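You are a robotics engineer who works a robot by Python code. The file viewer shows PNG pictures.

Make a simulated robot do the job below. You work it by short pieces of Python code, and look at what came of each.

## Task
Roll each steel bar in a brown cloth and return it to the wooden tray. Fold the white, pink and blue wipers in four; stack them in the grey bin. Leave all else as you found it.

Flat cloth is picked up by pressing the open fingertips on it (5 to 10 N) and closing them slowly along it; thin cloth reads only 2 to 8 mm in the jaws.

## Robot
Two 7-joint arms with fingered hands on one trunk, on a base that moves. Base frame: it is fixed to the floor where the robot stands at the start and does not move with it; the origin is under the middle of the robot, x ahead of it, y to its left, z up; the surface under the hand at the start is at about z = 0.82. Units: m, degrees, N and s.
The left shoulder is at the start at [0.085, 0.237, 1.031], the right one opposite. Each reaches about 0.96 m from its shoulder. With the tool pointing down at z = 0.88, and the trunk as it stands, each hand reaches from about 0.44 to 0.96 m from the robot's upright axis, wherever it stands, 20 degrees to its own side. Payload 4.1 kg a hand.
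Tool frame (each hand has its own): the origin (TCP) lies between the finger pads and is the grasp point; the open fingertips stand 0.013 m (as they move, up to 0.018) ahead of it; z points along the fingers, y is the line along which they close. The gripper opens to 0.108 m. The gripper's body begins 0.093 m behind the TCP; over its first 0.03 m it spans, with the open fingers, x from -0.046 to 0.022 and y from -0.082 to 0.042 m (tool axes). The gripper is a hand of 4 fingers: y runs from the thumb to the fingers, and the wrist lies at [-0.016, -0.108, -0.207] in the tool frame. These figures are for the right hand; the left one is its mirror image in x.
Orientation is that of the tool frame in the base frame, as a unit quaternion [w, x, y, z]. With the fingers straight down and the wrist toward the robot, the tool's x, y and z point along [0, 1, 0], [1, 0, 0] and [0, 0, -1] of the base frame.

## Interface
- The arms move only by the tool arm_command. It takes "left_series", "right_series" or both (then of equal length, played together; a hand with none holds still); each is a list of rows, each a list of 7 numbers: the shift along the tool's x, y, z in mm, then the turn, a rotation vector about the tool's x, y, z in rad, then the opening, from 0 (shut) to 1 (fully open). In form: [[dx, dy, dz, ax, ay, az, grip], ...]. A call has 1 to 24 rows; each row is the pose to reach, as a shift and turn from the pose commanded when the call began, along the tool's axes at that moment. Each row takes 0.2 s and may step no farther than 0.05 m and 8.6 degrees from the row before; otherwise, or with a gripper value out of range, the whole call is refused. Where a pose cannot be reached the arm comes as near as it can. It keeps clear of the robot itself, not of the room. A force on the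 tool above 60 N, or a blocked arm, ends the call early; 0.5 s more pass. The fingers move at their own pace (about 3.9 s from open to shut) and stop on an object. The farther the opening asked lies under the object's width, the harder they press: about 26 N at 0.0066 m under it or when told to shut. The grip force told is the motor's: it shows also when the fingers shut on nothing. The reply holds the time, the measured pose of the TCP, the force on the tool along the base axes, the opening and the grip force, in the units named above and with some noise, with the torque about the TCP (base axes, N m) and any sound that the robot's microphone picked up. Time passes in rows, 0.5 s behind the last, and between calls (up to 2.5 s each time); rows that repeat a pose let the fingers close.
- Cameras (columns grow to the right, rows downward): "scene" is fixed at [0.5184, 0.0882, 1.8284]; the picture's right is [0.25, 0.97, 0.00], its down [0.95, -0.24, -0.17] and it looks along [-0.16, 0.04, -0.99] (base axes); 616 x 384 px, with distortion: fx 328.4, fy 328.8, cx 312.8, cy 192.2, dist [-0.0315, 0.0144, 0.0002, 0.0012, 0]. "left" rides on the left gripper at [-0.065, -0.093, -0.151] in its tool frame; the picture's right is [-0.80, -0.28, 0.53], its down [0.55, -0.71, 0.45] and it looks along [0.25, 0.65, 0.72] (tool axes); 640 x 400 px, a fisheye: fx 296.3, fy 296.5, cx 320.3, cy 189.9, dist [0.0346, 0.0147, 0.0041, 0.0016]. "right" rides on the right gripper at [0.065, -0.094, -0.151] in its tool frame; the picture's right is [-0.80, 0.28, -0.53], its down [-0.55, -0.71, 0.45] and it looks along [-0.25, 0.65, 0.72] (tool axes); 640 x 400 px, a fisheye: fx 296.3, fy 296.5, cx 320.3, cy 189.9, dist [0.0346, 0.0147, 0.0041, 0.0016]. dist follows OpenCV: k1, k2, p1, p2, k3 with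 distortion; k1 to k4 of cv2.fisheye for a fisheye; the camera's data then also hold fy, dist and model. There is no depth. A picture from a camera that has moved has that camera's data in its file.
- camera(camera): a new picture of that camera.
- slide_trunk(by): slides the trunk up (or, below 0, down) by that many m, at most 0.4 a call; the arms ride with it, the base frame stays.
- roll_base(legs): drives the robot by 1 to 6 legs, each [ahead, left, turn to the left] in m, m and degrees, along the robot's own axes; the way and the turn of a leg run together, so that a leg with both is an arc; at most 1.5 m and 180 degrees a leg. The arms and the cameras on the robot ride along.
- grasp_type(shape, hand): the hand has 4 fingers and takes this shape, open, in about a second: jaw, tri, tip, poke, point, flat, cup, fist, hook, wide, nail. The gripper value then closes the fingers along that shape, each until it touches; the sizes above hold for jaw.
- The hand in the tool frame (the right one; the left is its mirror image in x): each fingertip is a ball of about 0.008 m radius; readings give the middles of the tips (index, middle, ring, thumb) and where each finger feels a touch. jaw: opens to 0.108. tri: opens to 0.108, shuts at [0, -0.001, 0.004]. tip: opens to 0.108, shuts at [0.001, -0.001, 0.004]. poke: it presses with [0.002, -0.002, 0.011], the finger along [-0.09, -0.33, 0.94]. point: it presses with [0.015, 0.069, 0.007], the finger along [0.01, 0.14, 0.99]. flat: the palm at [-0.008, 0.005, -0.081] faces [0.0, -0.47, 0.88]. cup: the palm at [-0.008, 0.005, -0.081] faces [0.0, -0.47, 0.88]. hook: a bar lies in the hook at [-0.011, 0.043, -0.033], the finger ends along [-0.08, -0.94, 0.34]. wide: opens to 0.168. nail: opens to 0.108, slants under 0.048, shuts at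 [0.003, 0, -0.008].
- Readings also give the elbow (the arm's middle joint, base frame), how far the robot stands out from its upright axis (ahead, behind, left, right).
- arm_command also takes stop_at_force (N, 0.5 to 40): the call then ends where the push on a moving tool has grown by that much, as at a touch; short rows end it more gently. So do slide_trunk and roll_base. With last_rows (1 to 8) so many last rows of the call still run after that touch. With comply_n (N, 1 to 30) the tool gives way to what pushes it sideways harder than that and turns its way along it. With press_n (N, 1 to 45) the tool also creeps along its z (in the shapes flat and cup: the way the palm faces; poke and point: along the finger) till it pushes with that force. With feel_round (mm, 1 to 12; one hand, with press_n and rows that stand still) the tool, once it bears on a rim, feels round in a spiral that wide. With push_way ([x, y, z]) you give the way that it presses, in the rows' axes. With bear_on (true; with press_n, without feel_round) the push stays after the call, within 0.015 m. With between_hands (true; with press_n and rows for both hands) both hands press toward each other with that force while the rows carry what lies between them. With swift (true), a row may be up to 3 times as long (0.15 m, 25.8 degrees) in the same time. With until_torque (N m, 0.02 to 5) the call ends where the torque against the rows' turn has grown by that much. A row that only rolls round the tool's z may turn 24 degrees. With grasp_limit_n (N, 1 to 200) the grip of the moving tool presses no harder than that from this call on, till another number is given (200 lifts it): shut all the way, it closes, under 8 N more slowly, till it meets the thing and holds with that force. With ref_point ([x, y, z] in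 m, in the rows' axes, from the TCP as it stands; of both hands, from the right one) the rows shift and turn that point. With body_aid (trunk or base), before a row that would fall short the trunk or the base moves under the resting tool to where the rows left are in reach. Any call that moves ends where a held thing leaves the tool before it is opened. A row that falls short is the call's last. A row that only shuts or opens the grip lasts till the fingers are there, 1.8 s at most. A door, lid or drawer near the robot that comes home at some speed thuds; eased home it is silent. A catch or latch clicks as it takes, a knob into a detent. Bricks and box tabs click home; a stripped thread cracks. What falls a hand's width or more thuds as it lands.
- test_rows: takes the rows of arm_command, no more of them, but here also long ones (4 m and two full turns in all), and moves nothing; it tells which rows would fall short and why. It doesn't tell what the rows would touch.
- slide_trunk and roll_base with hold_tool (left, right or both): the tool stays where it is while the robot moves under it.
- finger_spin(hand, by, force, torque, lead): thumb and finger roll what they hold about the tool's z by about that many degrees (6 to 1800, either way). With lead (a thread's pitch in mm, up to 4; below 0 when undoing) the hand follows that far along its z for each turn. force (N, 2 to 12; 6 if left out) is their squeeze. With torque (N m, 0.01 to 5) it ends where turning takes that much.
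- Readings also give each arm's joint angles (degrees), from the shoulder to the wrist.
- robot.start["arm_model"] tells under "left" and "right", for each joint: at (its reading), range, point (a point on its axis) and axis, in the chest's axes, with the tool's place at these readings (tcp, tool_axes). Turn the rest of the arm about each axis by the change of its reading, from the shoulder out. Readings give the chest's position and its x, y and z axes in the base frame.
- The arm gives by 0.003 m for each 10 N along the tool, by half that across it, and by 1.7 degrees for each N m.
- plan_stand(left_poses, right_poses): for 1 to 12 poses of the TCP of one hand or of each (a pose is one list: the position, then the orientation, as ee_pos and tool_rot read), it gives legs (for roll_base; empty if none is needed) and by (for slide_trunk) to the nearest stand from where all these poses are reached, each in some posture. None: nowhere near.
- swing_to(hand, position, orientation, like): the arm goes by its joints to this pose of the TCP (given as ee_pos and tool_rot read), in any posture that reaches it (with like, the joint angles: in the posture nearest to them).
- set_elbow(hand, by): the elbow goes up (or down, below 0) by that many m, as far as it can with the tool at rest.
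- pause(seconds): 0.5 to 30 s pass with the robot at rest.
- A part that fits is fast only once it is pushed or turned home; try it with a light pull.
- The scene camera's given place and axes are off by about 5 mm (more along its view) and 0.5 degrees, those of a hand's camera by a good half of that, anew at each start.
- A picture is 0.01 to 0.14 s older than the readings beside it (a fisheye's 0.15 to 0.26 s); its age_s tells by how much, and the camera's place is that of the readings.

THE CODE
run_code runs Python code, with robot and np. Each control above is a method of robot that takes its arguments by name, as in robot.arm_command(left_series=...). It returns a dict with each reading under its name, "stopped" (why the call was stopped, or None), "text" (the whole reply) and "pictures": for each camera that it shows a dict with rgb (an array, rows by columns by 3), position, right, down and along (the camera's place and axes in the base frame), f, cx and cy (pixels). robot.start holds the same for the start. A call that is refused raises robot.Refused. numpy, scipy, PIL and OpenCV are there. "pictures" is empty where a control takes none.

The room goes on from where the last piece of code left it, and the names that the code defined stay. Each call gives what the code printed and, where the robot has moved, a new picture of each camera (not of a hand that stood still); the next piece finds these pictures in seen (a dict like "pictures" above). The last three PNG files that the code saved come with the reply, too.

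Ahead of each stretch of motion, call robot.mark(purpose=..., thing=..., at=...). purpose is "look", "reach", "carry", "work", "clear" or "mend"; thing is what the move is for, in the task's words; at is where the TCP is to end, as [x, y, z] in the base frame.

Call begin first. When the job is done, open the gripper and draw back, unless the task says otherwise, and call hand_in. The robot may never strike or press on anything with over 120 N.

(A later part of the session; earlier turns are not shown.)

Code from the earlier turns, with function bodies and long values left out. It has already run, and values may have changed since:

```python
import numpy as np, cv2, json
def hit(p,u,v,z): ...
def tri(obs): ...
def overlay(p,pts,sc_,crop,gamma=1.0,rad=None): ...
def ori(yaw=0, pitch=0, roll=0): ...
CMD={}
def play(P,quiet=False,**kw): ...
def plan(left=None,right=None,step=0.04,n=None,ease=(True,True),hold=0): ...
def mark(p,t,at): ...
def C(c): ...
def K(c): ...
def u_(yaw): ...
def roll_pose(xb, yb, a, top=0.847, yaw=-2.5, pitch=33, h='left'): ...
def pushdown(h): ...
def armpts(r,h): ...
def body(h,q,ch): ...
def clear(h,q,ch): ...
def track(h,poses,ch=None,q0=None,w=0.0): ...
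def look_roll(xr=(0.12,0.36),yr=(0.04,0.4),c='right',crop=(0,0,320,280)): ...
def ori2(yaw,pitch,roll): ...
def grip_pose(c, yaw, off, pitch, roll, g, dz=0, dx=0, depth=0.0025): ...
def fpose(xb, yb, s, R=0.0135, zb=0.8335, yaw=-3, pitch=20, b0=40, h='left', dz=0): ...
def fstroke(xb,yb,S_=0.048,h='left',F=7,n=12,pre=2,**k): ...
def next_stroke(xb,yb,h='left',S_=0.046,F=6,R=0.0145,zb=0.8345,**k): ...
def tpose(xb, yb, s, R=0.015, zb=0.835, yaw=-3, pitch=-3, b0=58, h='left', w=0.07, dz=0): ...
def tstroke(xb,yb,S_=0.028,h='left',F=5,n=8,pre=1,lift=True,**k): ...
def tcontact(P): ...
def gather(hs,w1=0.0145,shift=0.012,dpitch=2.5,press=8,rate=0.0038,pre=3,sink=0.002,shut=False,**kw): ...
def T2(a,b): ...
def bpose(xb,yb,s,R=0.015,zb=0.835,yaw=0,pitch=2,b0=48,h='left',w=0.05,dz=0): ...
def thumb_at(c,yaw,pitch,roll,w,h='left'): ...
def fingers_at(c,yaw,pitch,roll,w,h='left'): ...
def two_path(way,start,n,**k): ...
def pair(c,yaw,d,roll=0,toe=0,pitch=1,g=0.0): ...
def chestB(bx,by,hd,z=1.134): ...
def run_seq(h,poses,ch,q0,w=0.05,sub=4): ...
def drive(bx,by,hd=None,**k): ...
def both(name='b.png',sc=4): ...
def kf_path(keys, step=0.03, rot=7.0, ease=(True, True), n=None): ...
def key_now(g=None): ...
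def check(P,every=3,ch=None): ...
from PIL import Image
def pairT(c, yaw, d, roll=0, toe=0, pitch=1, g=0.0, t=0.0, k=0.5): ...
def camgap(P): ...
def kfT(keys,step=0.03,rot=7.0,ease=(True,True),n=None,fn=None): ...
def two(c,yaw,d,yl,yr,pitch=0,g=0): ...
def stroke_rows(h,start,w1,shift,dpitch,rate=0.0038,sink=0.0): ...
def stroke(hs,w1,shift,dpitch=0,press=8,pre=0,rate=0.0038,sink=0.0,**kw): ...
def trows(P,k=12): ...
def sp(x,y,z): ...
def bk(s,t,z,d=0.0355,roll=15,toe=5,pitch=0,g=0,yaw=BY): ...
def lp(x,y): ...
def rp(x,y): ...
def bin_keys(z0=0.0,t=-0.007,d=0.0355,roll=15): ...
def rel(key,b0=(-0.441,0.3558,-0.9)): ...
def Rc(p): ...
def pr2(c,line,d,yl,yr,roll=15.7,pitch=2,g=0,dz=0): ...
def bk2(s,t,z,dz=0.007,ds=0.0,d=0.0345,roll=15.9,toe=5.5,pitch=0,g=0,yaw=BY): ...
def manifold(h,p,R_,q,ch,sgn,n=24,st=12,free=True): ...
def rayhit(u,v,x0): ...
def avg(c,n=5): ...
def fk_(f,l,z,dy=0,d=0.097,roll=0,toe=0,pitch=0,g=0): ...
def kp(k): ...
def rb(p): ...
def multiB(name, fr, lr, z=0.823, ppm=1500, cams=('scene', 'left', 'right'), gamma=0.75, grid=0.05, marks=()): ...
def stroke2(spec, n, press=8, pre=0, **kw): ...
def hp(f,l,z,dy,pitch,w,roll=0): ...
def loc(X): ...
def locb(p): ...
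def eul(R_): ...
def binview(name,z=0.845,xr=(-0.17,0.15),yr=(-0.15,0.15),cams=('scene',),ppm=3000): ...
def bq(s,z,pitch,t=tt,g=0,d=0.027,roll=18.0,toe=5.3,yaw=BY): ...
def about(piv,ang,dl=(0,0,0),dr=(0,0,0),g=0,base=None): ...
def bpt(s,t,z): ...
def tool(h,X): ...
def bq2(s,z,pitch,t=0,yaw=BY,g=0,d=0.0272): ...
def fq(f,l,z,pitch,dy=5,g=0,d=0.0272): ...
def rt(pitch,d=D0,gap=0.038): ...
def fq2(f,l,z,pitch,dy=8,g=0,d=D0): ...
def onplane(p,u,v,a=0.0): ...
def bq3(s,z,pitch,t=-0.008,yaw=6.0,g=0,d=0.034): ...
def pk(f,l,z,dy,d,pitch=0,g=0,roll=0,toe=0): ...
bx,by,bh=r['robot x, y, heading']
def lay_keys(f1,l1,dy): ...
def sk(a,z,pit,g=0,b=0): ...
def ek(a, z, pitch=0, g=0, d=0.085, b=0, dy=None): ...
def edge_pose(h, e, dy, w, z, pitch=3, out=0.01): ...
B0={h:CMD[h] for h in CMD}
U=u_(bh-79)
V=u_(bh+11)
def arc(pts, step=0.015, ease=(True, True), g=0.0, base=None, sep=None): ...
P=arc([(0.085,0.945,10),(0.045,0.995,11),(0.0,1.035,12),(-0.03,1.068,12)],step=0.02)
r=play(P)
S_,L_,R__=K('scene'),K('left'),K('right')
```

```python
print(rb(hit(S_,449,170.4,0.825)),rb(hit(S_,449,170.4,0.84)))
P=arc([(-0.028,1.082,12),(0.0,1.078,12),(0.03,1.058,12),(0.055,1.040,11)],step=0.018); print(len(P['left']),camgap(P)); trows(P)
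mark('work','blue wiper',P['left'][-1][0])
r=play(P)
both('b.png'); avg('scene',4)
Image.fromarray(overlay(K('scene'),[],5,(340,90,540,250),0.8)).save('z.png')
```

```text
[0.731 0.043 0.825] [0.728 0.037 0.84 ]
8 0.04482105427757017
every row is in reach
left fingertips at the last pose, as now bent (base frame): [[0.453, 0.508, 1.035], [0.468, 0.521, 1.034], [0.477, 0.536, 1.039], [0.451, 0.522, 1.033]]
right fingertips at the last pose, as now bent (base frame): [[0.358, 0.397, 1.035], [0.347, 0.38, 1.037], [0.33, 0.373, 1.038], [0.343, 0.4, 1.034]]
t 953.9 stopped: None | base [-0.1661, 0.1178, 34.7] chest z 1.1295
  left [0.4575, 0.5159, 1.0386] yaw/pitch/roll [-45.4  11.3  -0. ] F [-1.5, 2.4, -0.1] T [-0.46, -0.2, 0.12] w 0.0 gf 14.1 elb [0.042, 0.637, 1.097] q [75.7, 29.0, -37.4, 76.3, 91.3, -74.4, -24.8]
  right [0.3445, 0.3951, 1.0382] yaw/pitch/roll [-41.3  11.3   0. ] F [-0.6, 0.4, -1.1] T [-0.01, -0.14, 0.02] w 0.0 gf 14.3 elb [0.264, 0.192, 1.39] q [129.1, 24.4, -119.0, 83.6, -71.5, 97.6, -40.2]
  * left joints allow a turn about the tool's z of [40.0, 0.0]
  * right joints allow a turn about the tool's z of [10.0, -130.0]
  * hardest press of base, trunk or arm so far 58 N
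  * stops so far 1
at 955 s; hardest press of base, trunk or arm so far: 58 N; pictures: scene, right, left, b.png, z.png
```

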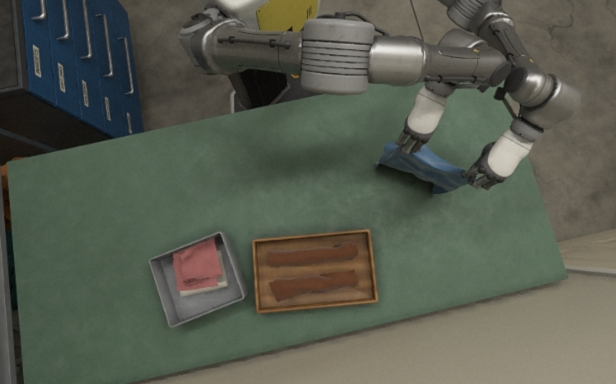

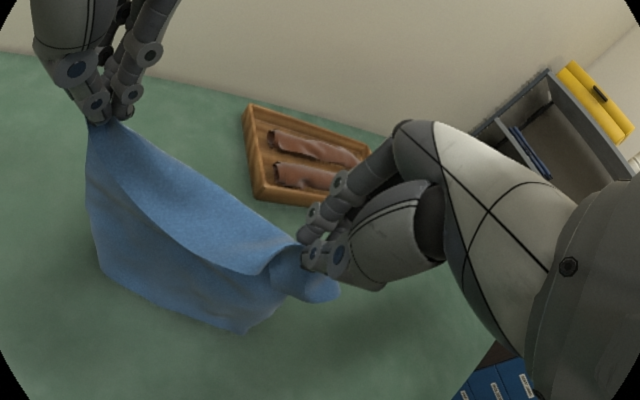

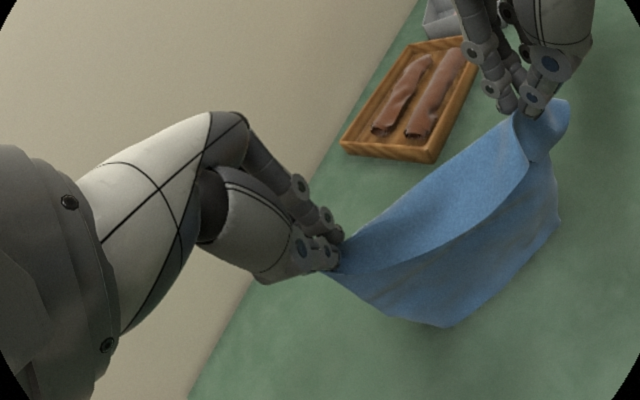

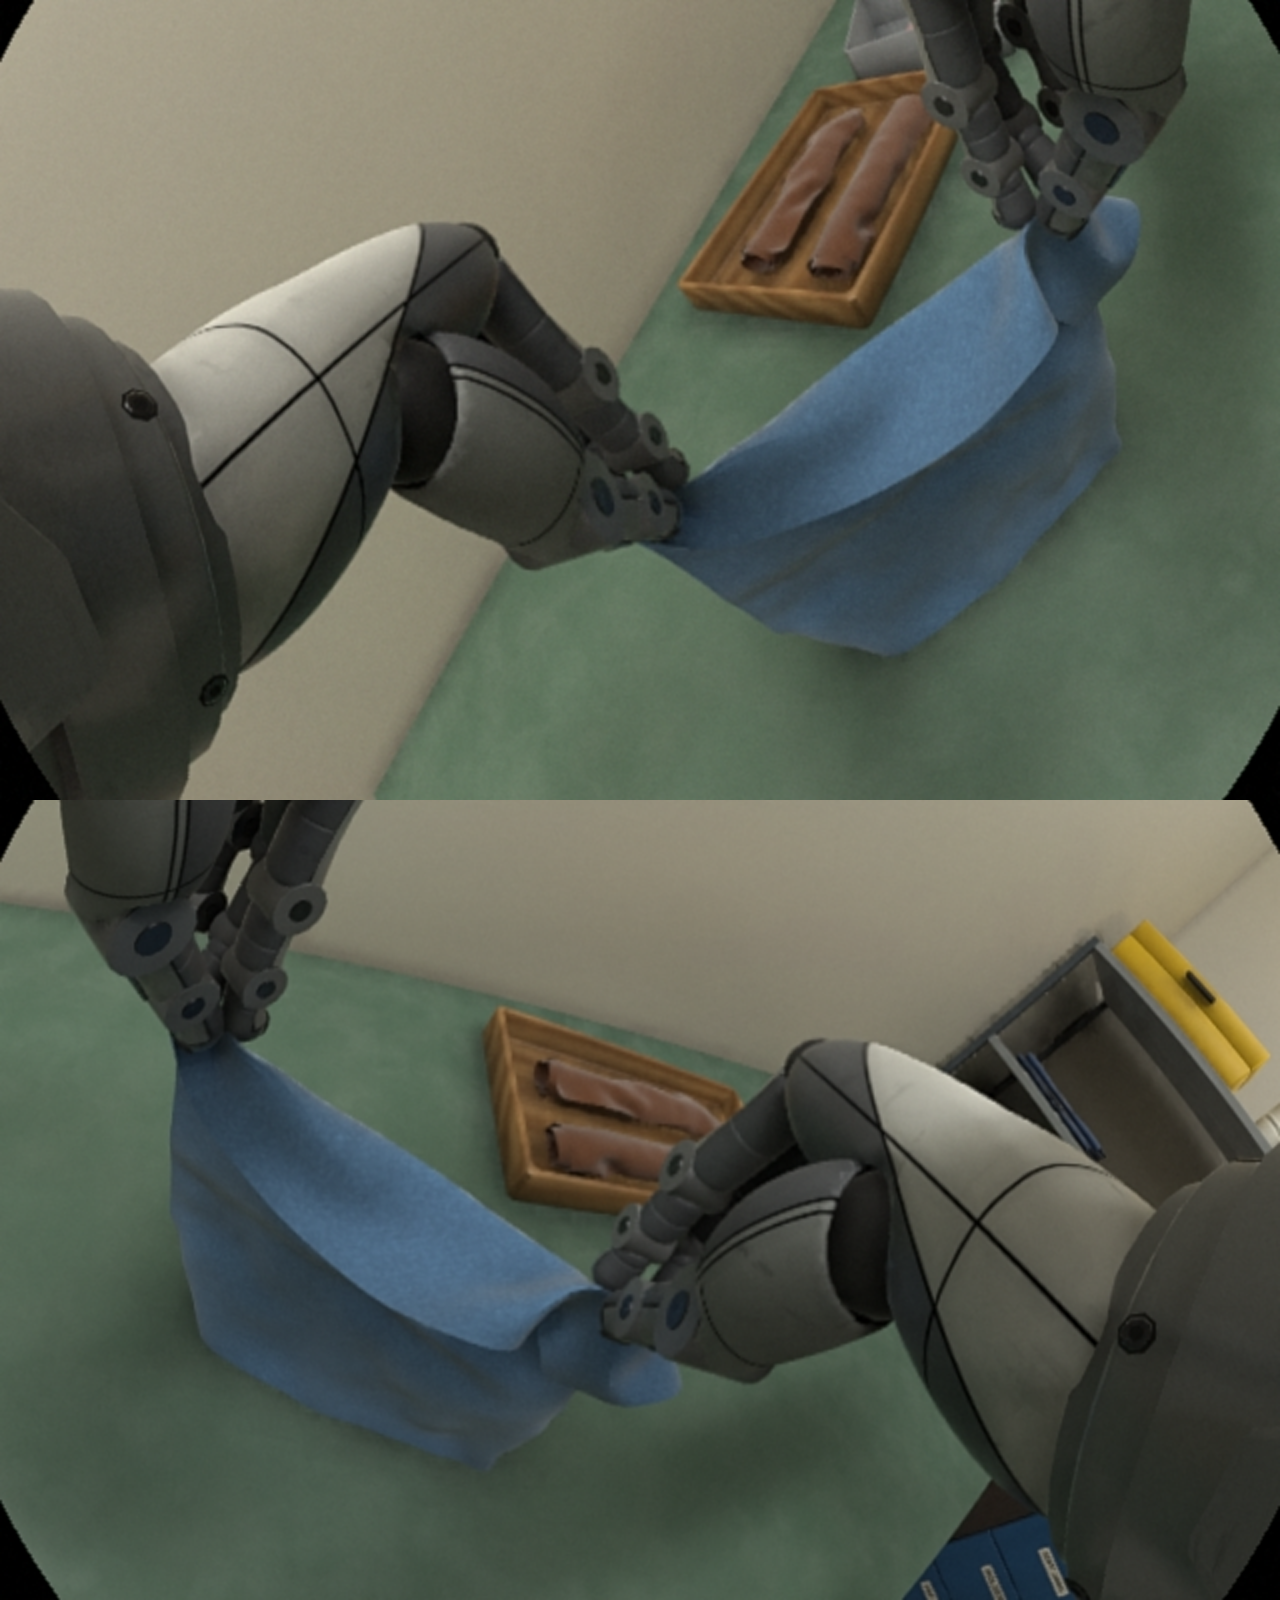

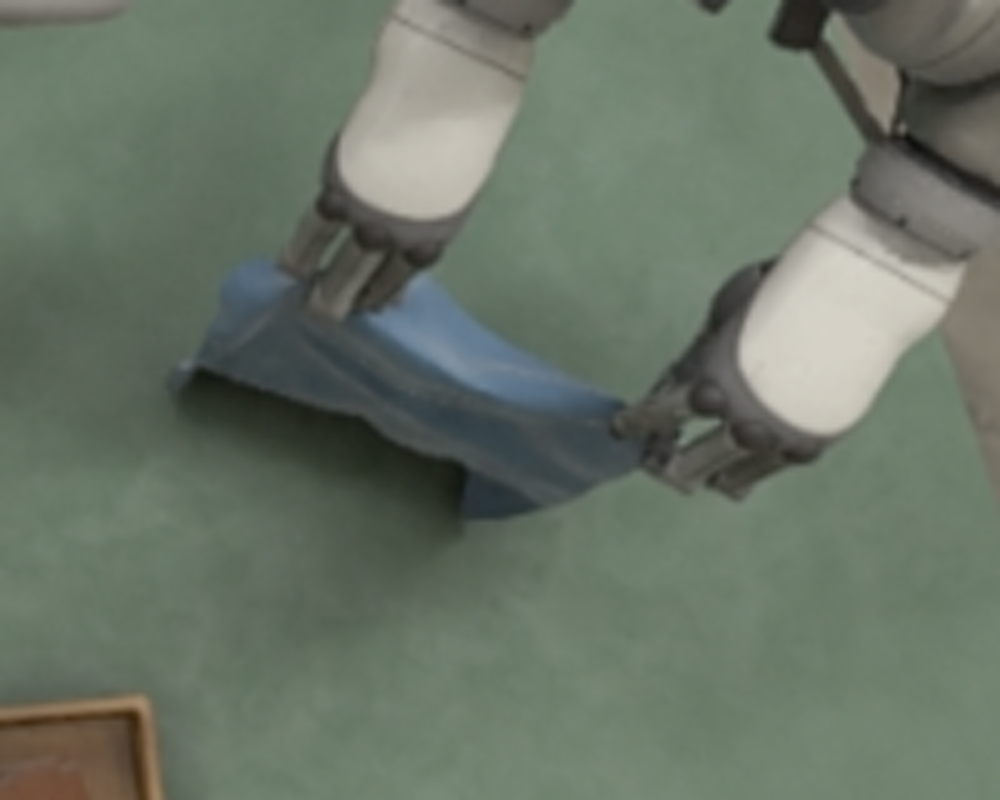

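```python
def arc2(pts,step=0.015,ease=(True,True),g=0.0,base=None):
    # pts: (a,b,z,pitch[,spread[,g]]) ; a scalar or (left,right)
    base=base or B0; W={}
    for h in ('left','right'):
        p,R_=base[h]; e=eul(R_); sg=1 if h=='left' else -1
        W[h]=[(np.r_[(p+U*(q[0] if np.isscalar(q[0]) else q[0][h=='right'])+V*(q[1]+sg*(q[4] if len(q)>4 else 0)))[:2],q[2] if np.isscalar(q[2]) else q[2][h=='right']],ori(e[0],q[3],0),q[5] if len(q)>5 else g) for q in pts]
    return plan(left=W['left'],right=W['right'],step=step,ease=ease)
P=arc2([(0.075,-0.010,1.029,11),(0.105,-0.018,1.008,10)],step=0.012); print(len(P['left']),camgap(P)); trows(P)
mark('work','blue wiper',P['left'][-1][0])
r=play(P)
both('b.png'); avg('scene',4)
Image.fromarray(overlay(K('scene'),[],5,(330,100,530,260),0.8)).save('z.png')
```

```text
7 0.044668891491677756
every row is in reach
left fingertips at the last pose, as now bent (base frame): [[0.476, 0.46, 1.003], [0.491, 0.473, 1.002], [0.5, 0.488, 1.007], [0.475, 0.474, 1.001]]
right fingertips at the last pose, as now bent (base frame): [[0.382, 0.349, 1.003], [0.37, 0.333, 1.004], [0.353, 0.325, 1.006], [0.366, 0.352, 1.003]]
t 957.6 stopped: None | base [-0.1661, 0.1178, 34.7] chest z 1.1311
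  left [0.4813, 0.469, 1.0067] yaw/pitch/roll [-45.4  10.6   0. ] F [-0.9, 3.1, 0.7] T [-0.39, -0.08, -0.04] w 0.0 gf 14.4 elb [0.063, 0.612, 1.082] q [75.2, 23.8, -40.6, 75.6, 86.9, -70.8, -22.5]
  right [0.367, 0.3486, 1.006] yaw/pitch/roll [-41.3  10.2  -0.1] F [-1.5, -1.1, -1.2] T [0.08, -0.14, 0.29] w 0.0 gf 14.0 elb [0.291, 0.162, 1.388] q [127.2, 29.8, -121.7, 92.1, -74.8, 92.3, -36.4]
  * left joints allow a turn about the tool's z of [40.0, -10.0]
  * right joints allow a turn about the tool's z of [10.0, -120.0]
  * hardest press of base, trunk or arm so far 58 N
  * stops so far 1
at 958 s; hardest press of base, trunk or arm so far: 58 N; pictures: scene, right, left, b.png, z.png
```

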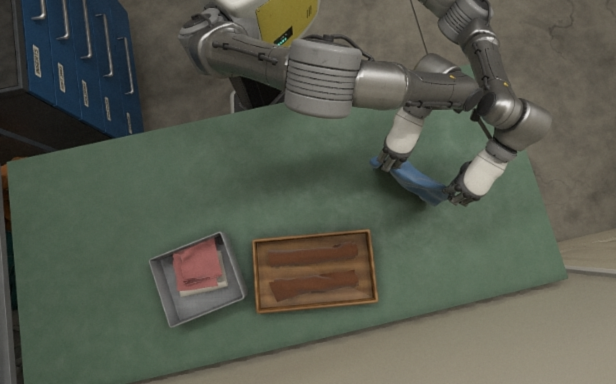

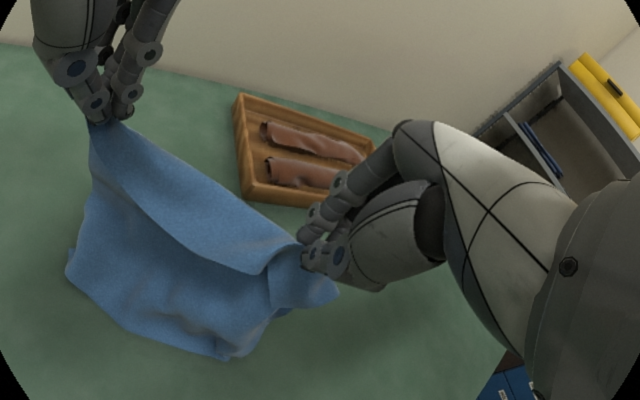

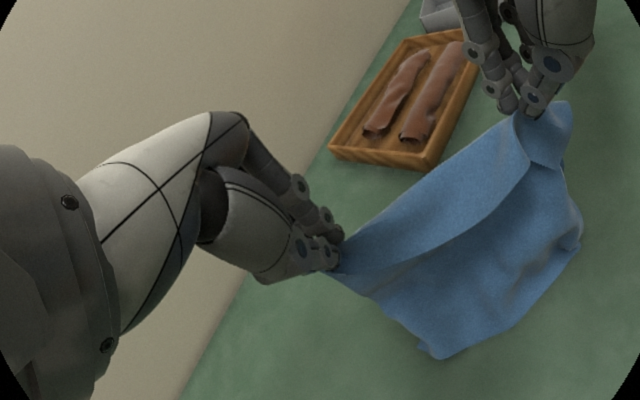

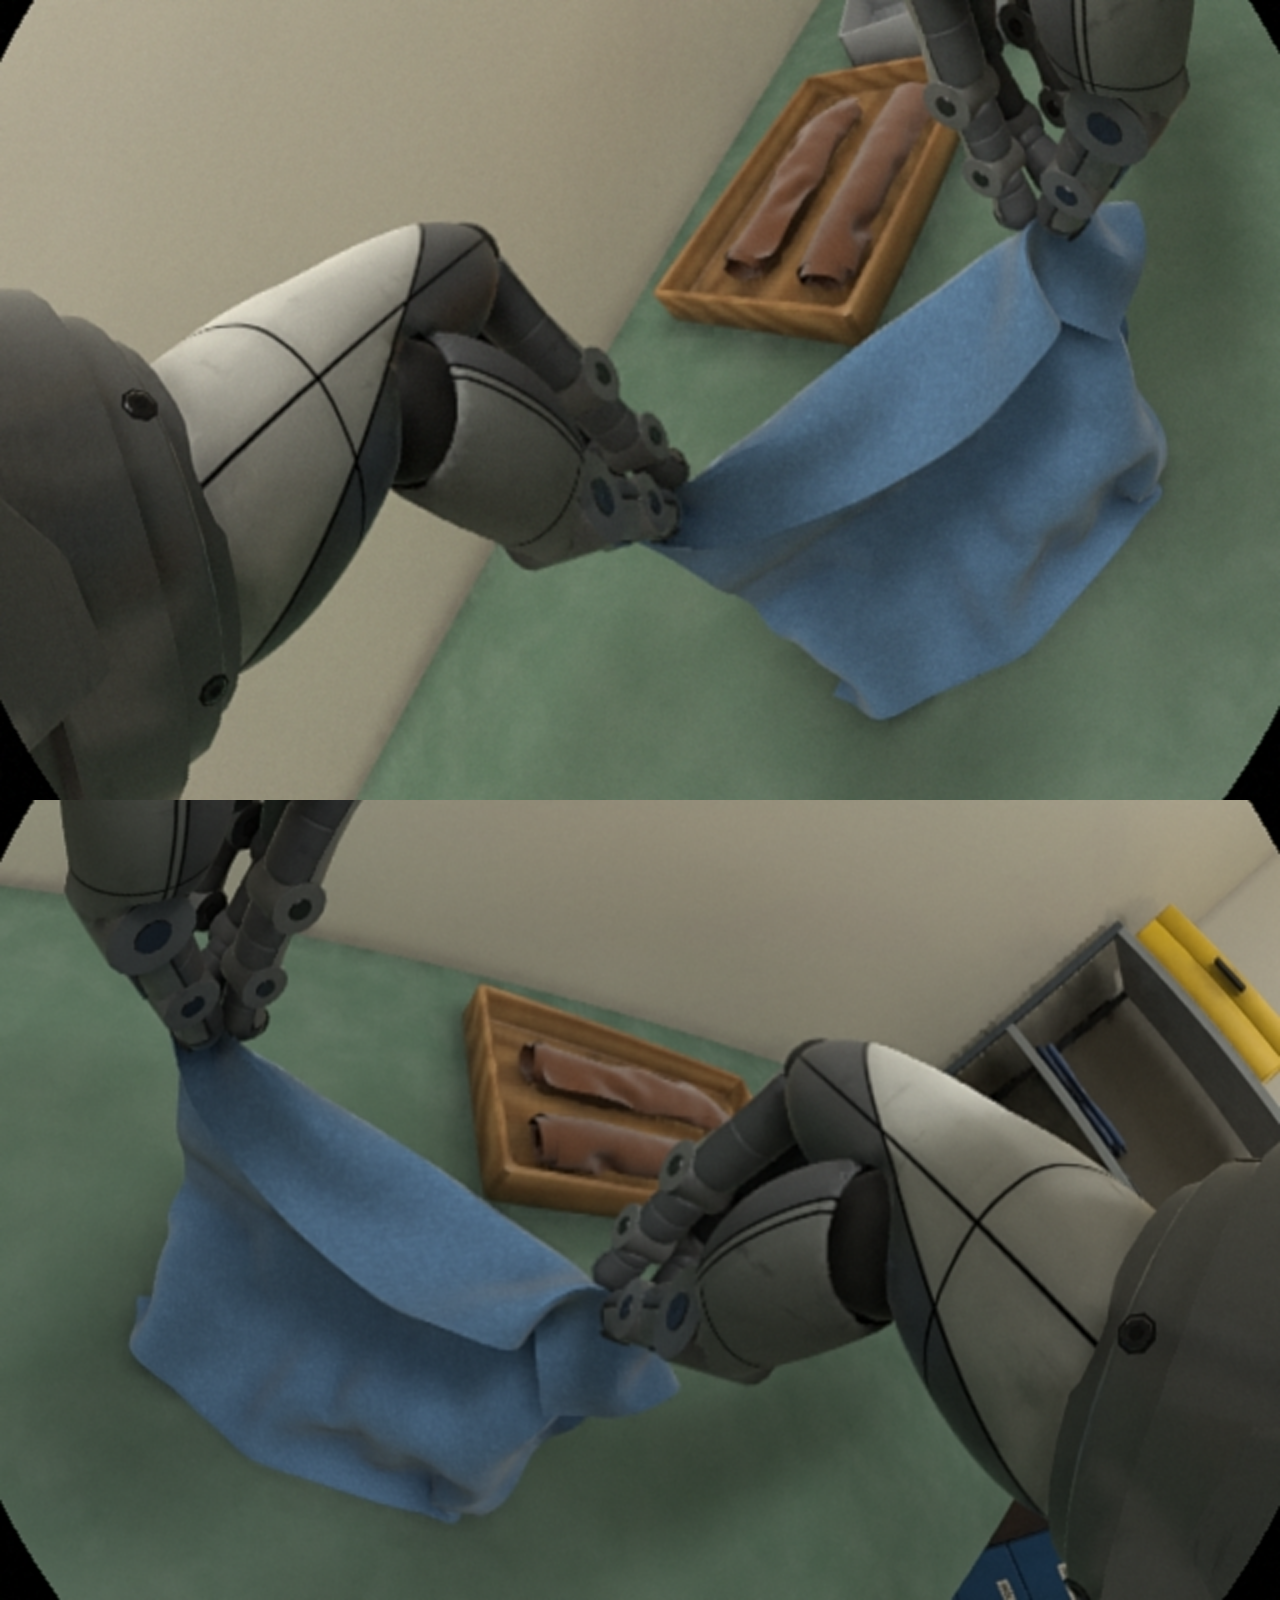

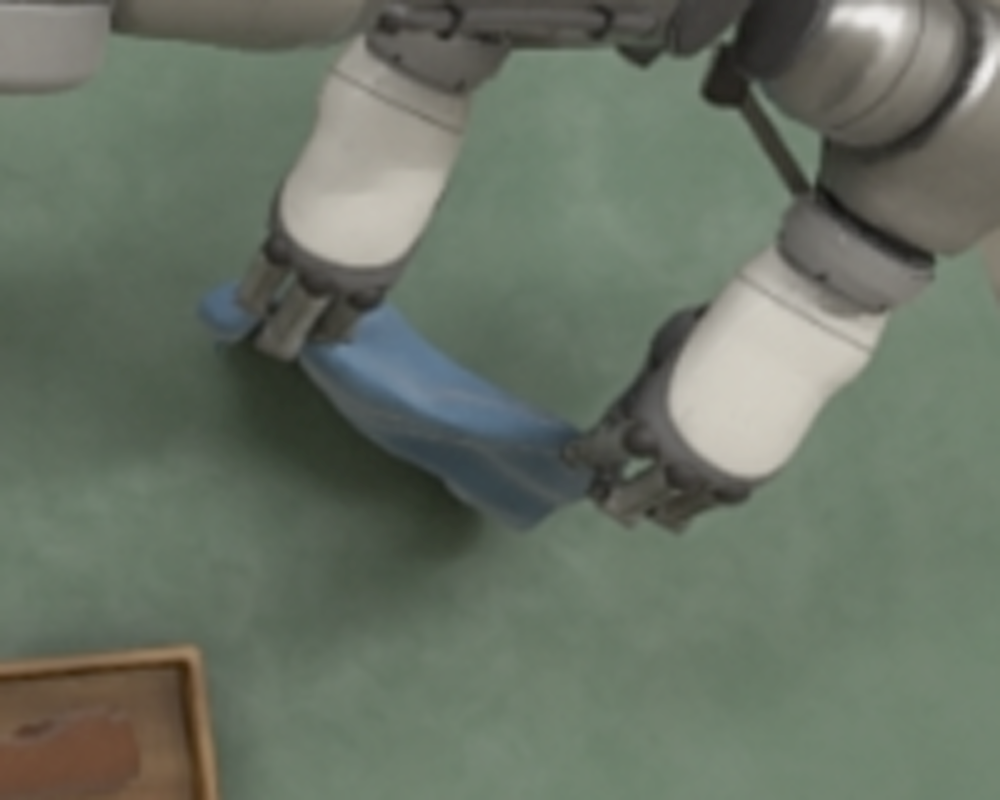

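```python
P=arc2([(0.135,-0.016,0.988,10),(0.165,-0.008,0.968,10)],step=0.012); print(len(P['left']),camgap(P)); trows(P); print([rb(P[h][-1][0]) for h in P])
mark('work','blue wiper',P['left'][-1][0])
r=play(P)
both('b.png'); avg('scene',4); multiB('m.png',(0.46,0.81),(-0.22,0.05),ppm=2400,cams=('left','right'))
```

```text
8 0.04466889149167772
every row is in reach
left fingertips at the last pose, as now bent (base frame): [[0.526, 0.425, 0.963], [0.541, 0.438, 0.962], [0.55, 0.453, 0.967], [0.524, 0.439, 0.961]]
right fingertips at the last pose, as now bent (base frame): [[0.432, 0.315, 0.963], [0.42, 0.298, 0.964], [0.403, 0.291, 0.966], [0.416, 0.318, 0.963]]
[array([ 0.754, -0.137,  0.968]), array([ 0.591, -0.172,  0.968])]
t 959.8 stopped: None | base [-0.1661, 0.1178, 34.7] chest z 1.1311
  left [0.5316, 0.4338, 0.9666] yaw/pitch/roll [-45.5  10.2   0.2] F [-1.5, 2.0, 1.0] T [-0.29, -0.26, 0.06] w 0.0 gf 14.6 elb [0.102, 0.56, 1.081] q [77.8, 14.7, -42.8, 61.8, 84.7, -66.8, -28.3]
  right [0.4183, 0.3134, 0.966] yaw/pitch/roll [-41.3  10.2  -0.1] F [-2.0, 0.1, -1.0] T [0.11, -0.34, 0.23] w 0.0 gf 13.8 elb [0.323, 0.14, 1.367] q [122.6, 34.0, -125.3, 93.7, -81.0, 87.9, -36.9]
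  * left joints allow a turn about the tool's z of [20.0, -10.0]
  * right joints allow a turn about the tool's z of [10.0, -110.0]
  * hardest press of base, trunk or arm so far 58 N
  * stops so far 1
at 961 s; hardest press of base, trunk or arm so far: 58 N; pictures: scene, right, left, b.png, m.png
```

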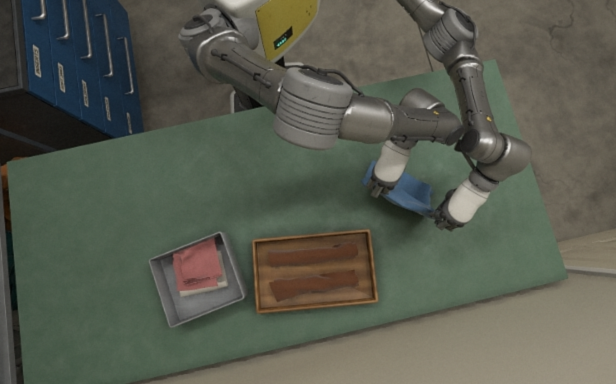

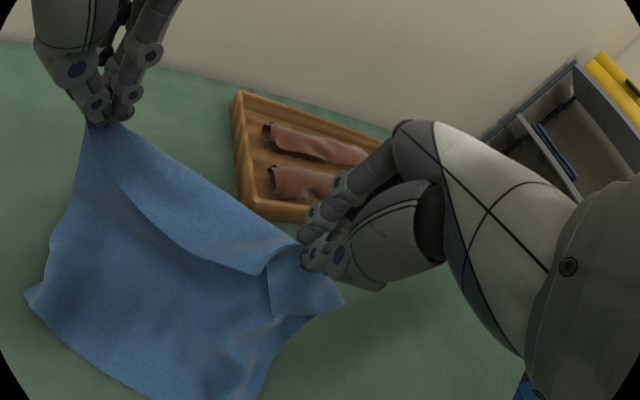

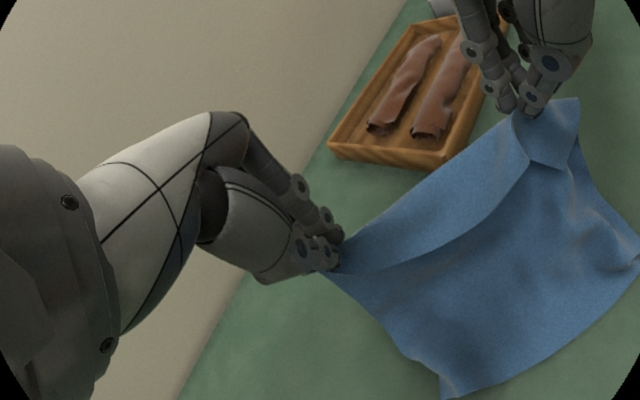

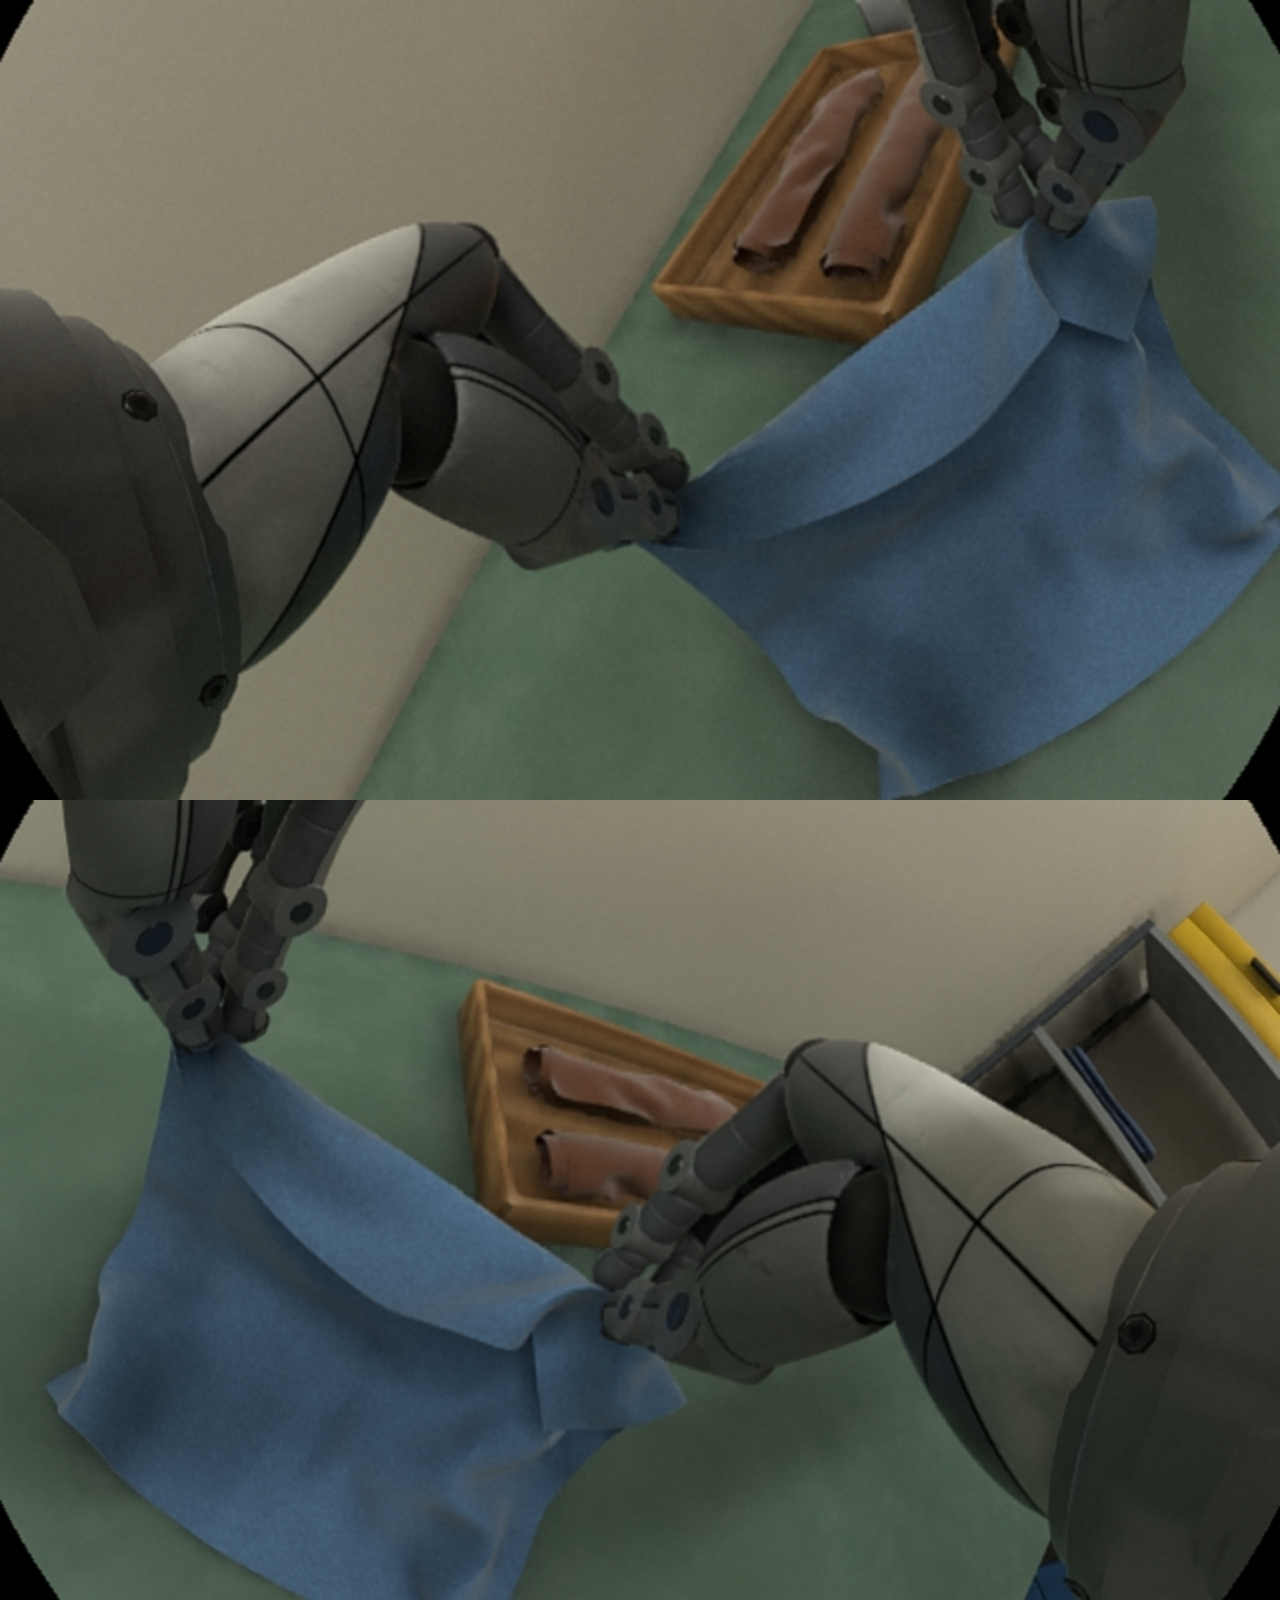

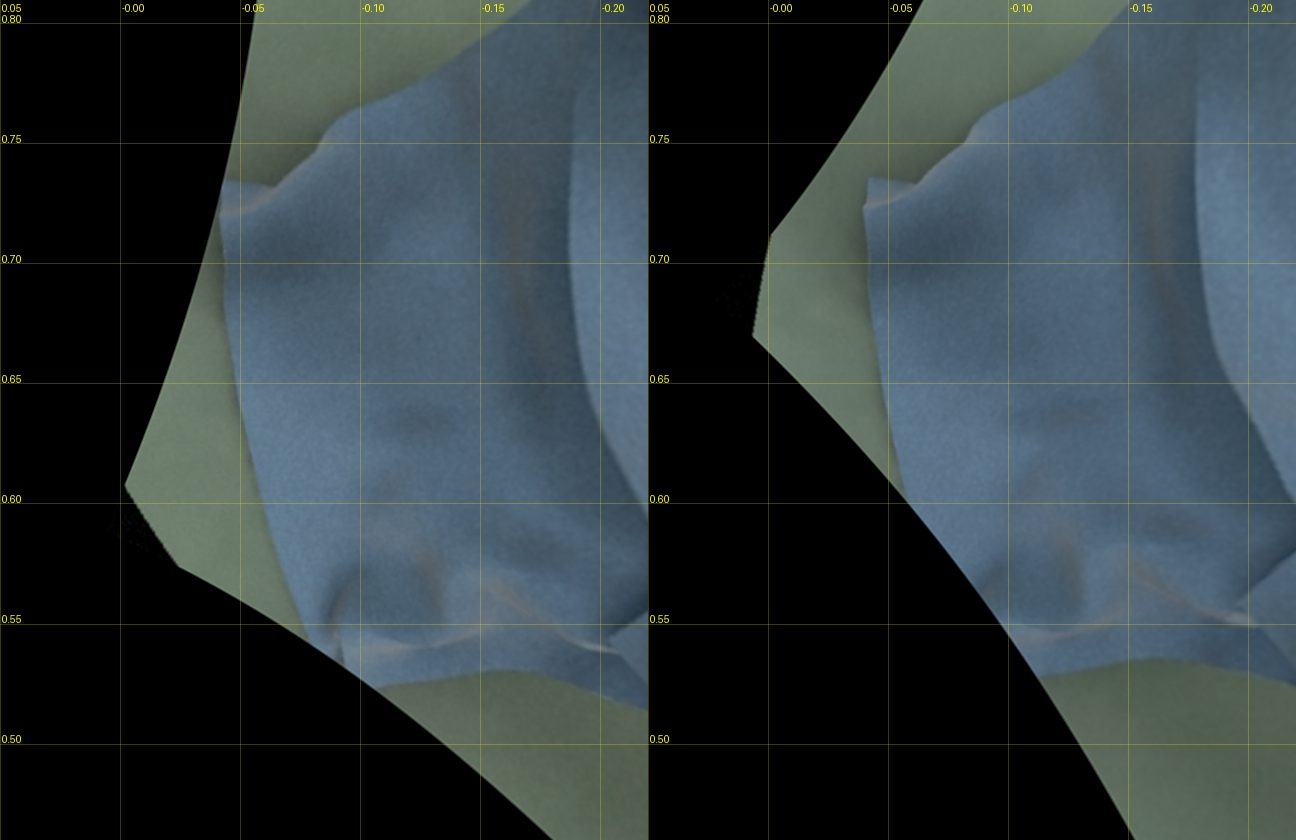

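```python
P=arc2([(0.195,0.002,0.943,10),(0.205,0.006,0.925,9),(0.185,0.004,0.915,8),(0.160,0.002,0.905,7)],step=0.012); print(len(P['left']),camgap(P)); trows(P); print([rb(P[h][-1][0]) for h in P])
mark('work','blue wiper',P['left'][-1][0])
r=play(P)
both('b.png'); avg('scene',4); multiB('m.png',(0.46,0.81),(-0.24,0.02),ppm=2200)
```

```text
11 0.04419828515876735
every row is in reach
left fingertips at the last pose, as now bent (base frame): [[0.529, 0.436, 0.9], [0.544, 0.449, 0.899], [0.554, 0.463, 0.904], [0.528, 0.45, 0.899]]
right fingertips at the last pose, as now bent (base frame): [[0.435, 0.326, 0.899], [0.424, 0.309, 0.901], [0.406, 0.301, 0.903], [0.419, 0.328, 0.9]]
[array([ 0.763, -0.13 ,  0.905]), array([ 0.6  , -0.165,  0.905])]
t 964.1 stopped: None | base [-0.1661, 0.1178, 34.7] chest z 1.1301
  left [0.5348, 0.4446, 0.904] yaw/pitch/roll [-45.4   7.3  -0. ] F [-0.3, 2.4, 1.4] T [-0.3, -0.1, -0.13] w 0.0 gf 13.4 elb [0.105, 0.548, 1.064] q [76.2, 12.4, -46.0, 55.7, 84.8, -64.7, -33.2]
  right [0.4211, 0.324, 0.9034] yaw/pitch/roll [-41.4   7.1  -0.3] F [-0.5, 0.7, 0.1] T [0.16, -0.06, 0.09] w 0.0 gf 14.2 elb [0.347, 0.151, 1.317] q [114.6, 32.5, -122.7, 90.7, -84.8, 85.8, -34.4]
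  * left joints allow a turn about the tool's z of [10.0, 0.0]
  * right joints allow a turn about the tool's z of [0.0, -110.0]
  * hardest press of base, trunk or arm so far 58 N
  * stops so far 1
at 965 s; hardest press of base, trunk or arm so far: 58 N; pictures: scene, right, left, b.png, m.png
```

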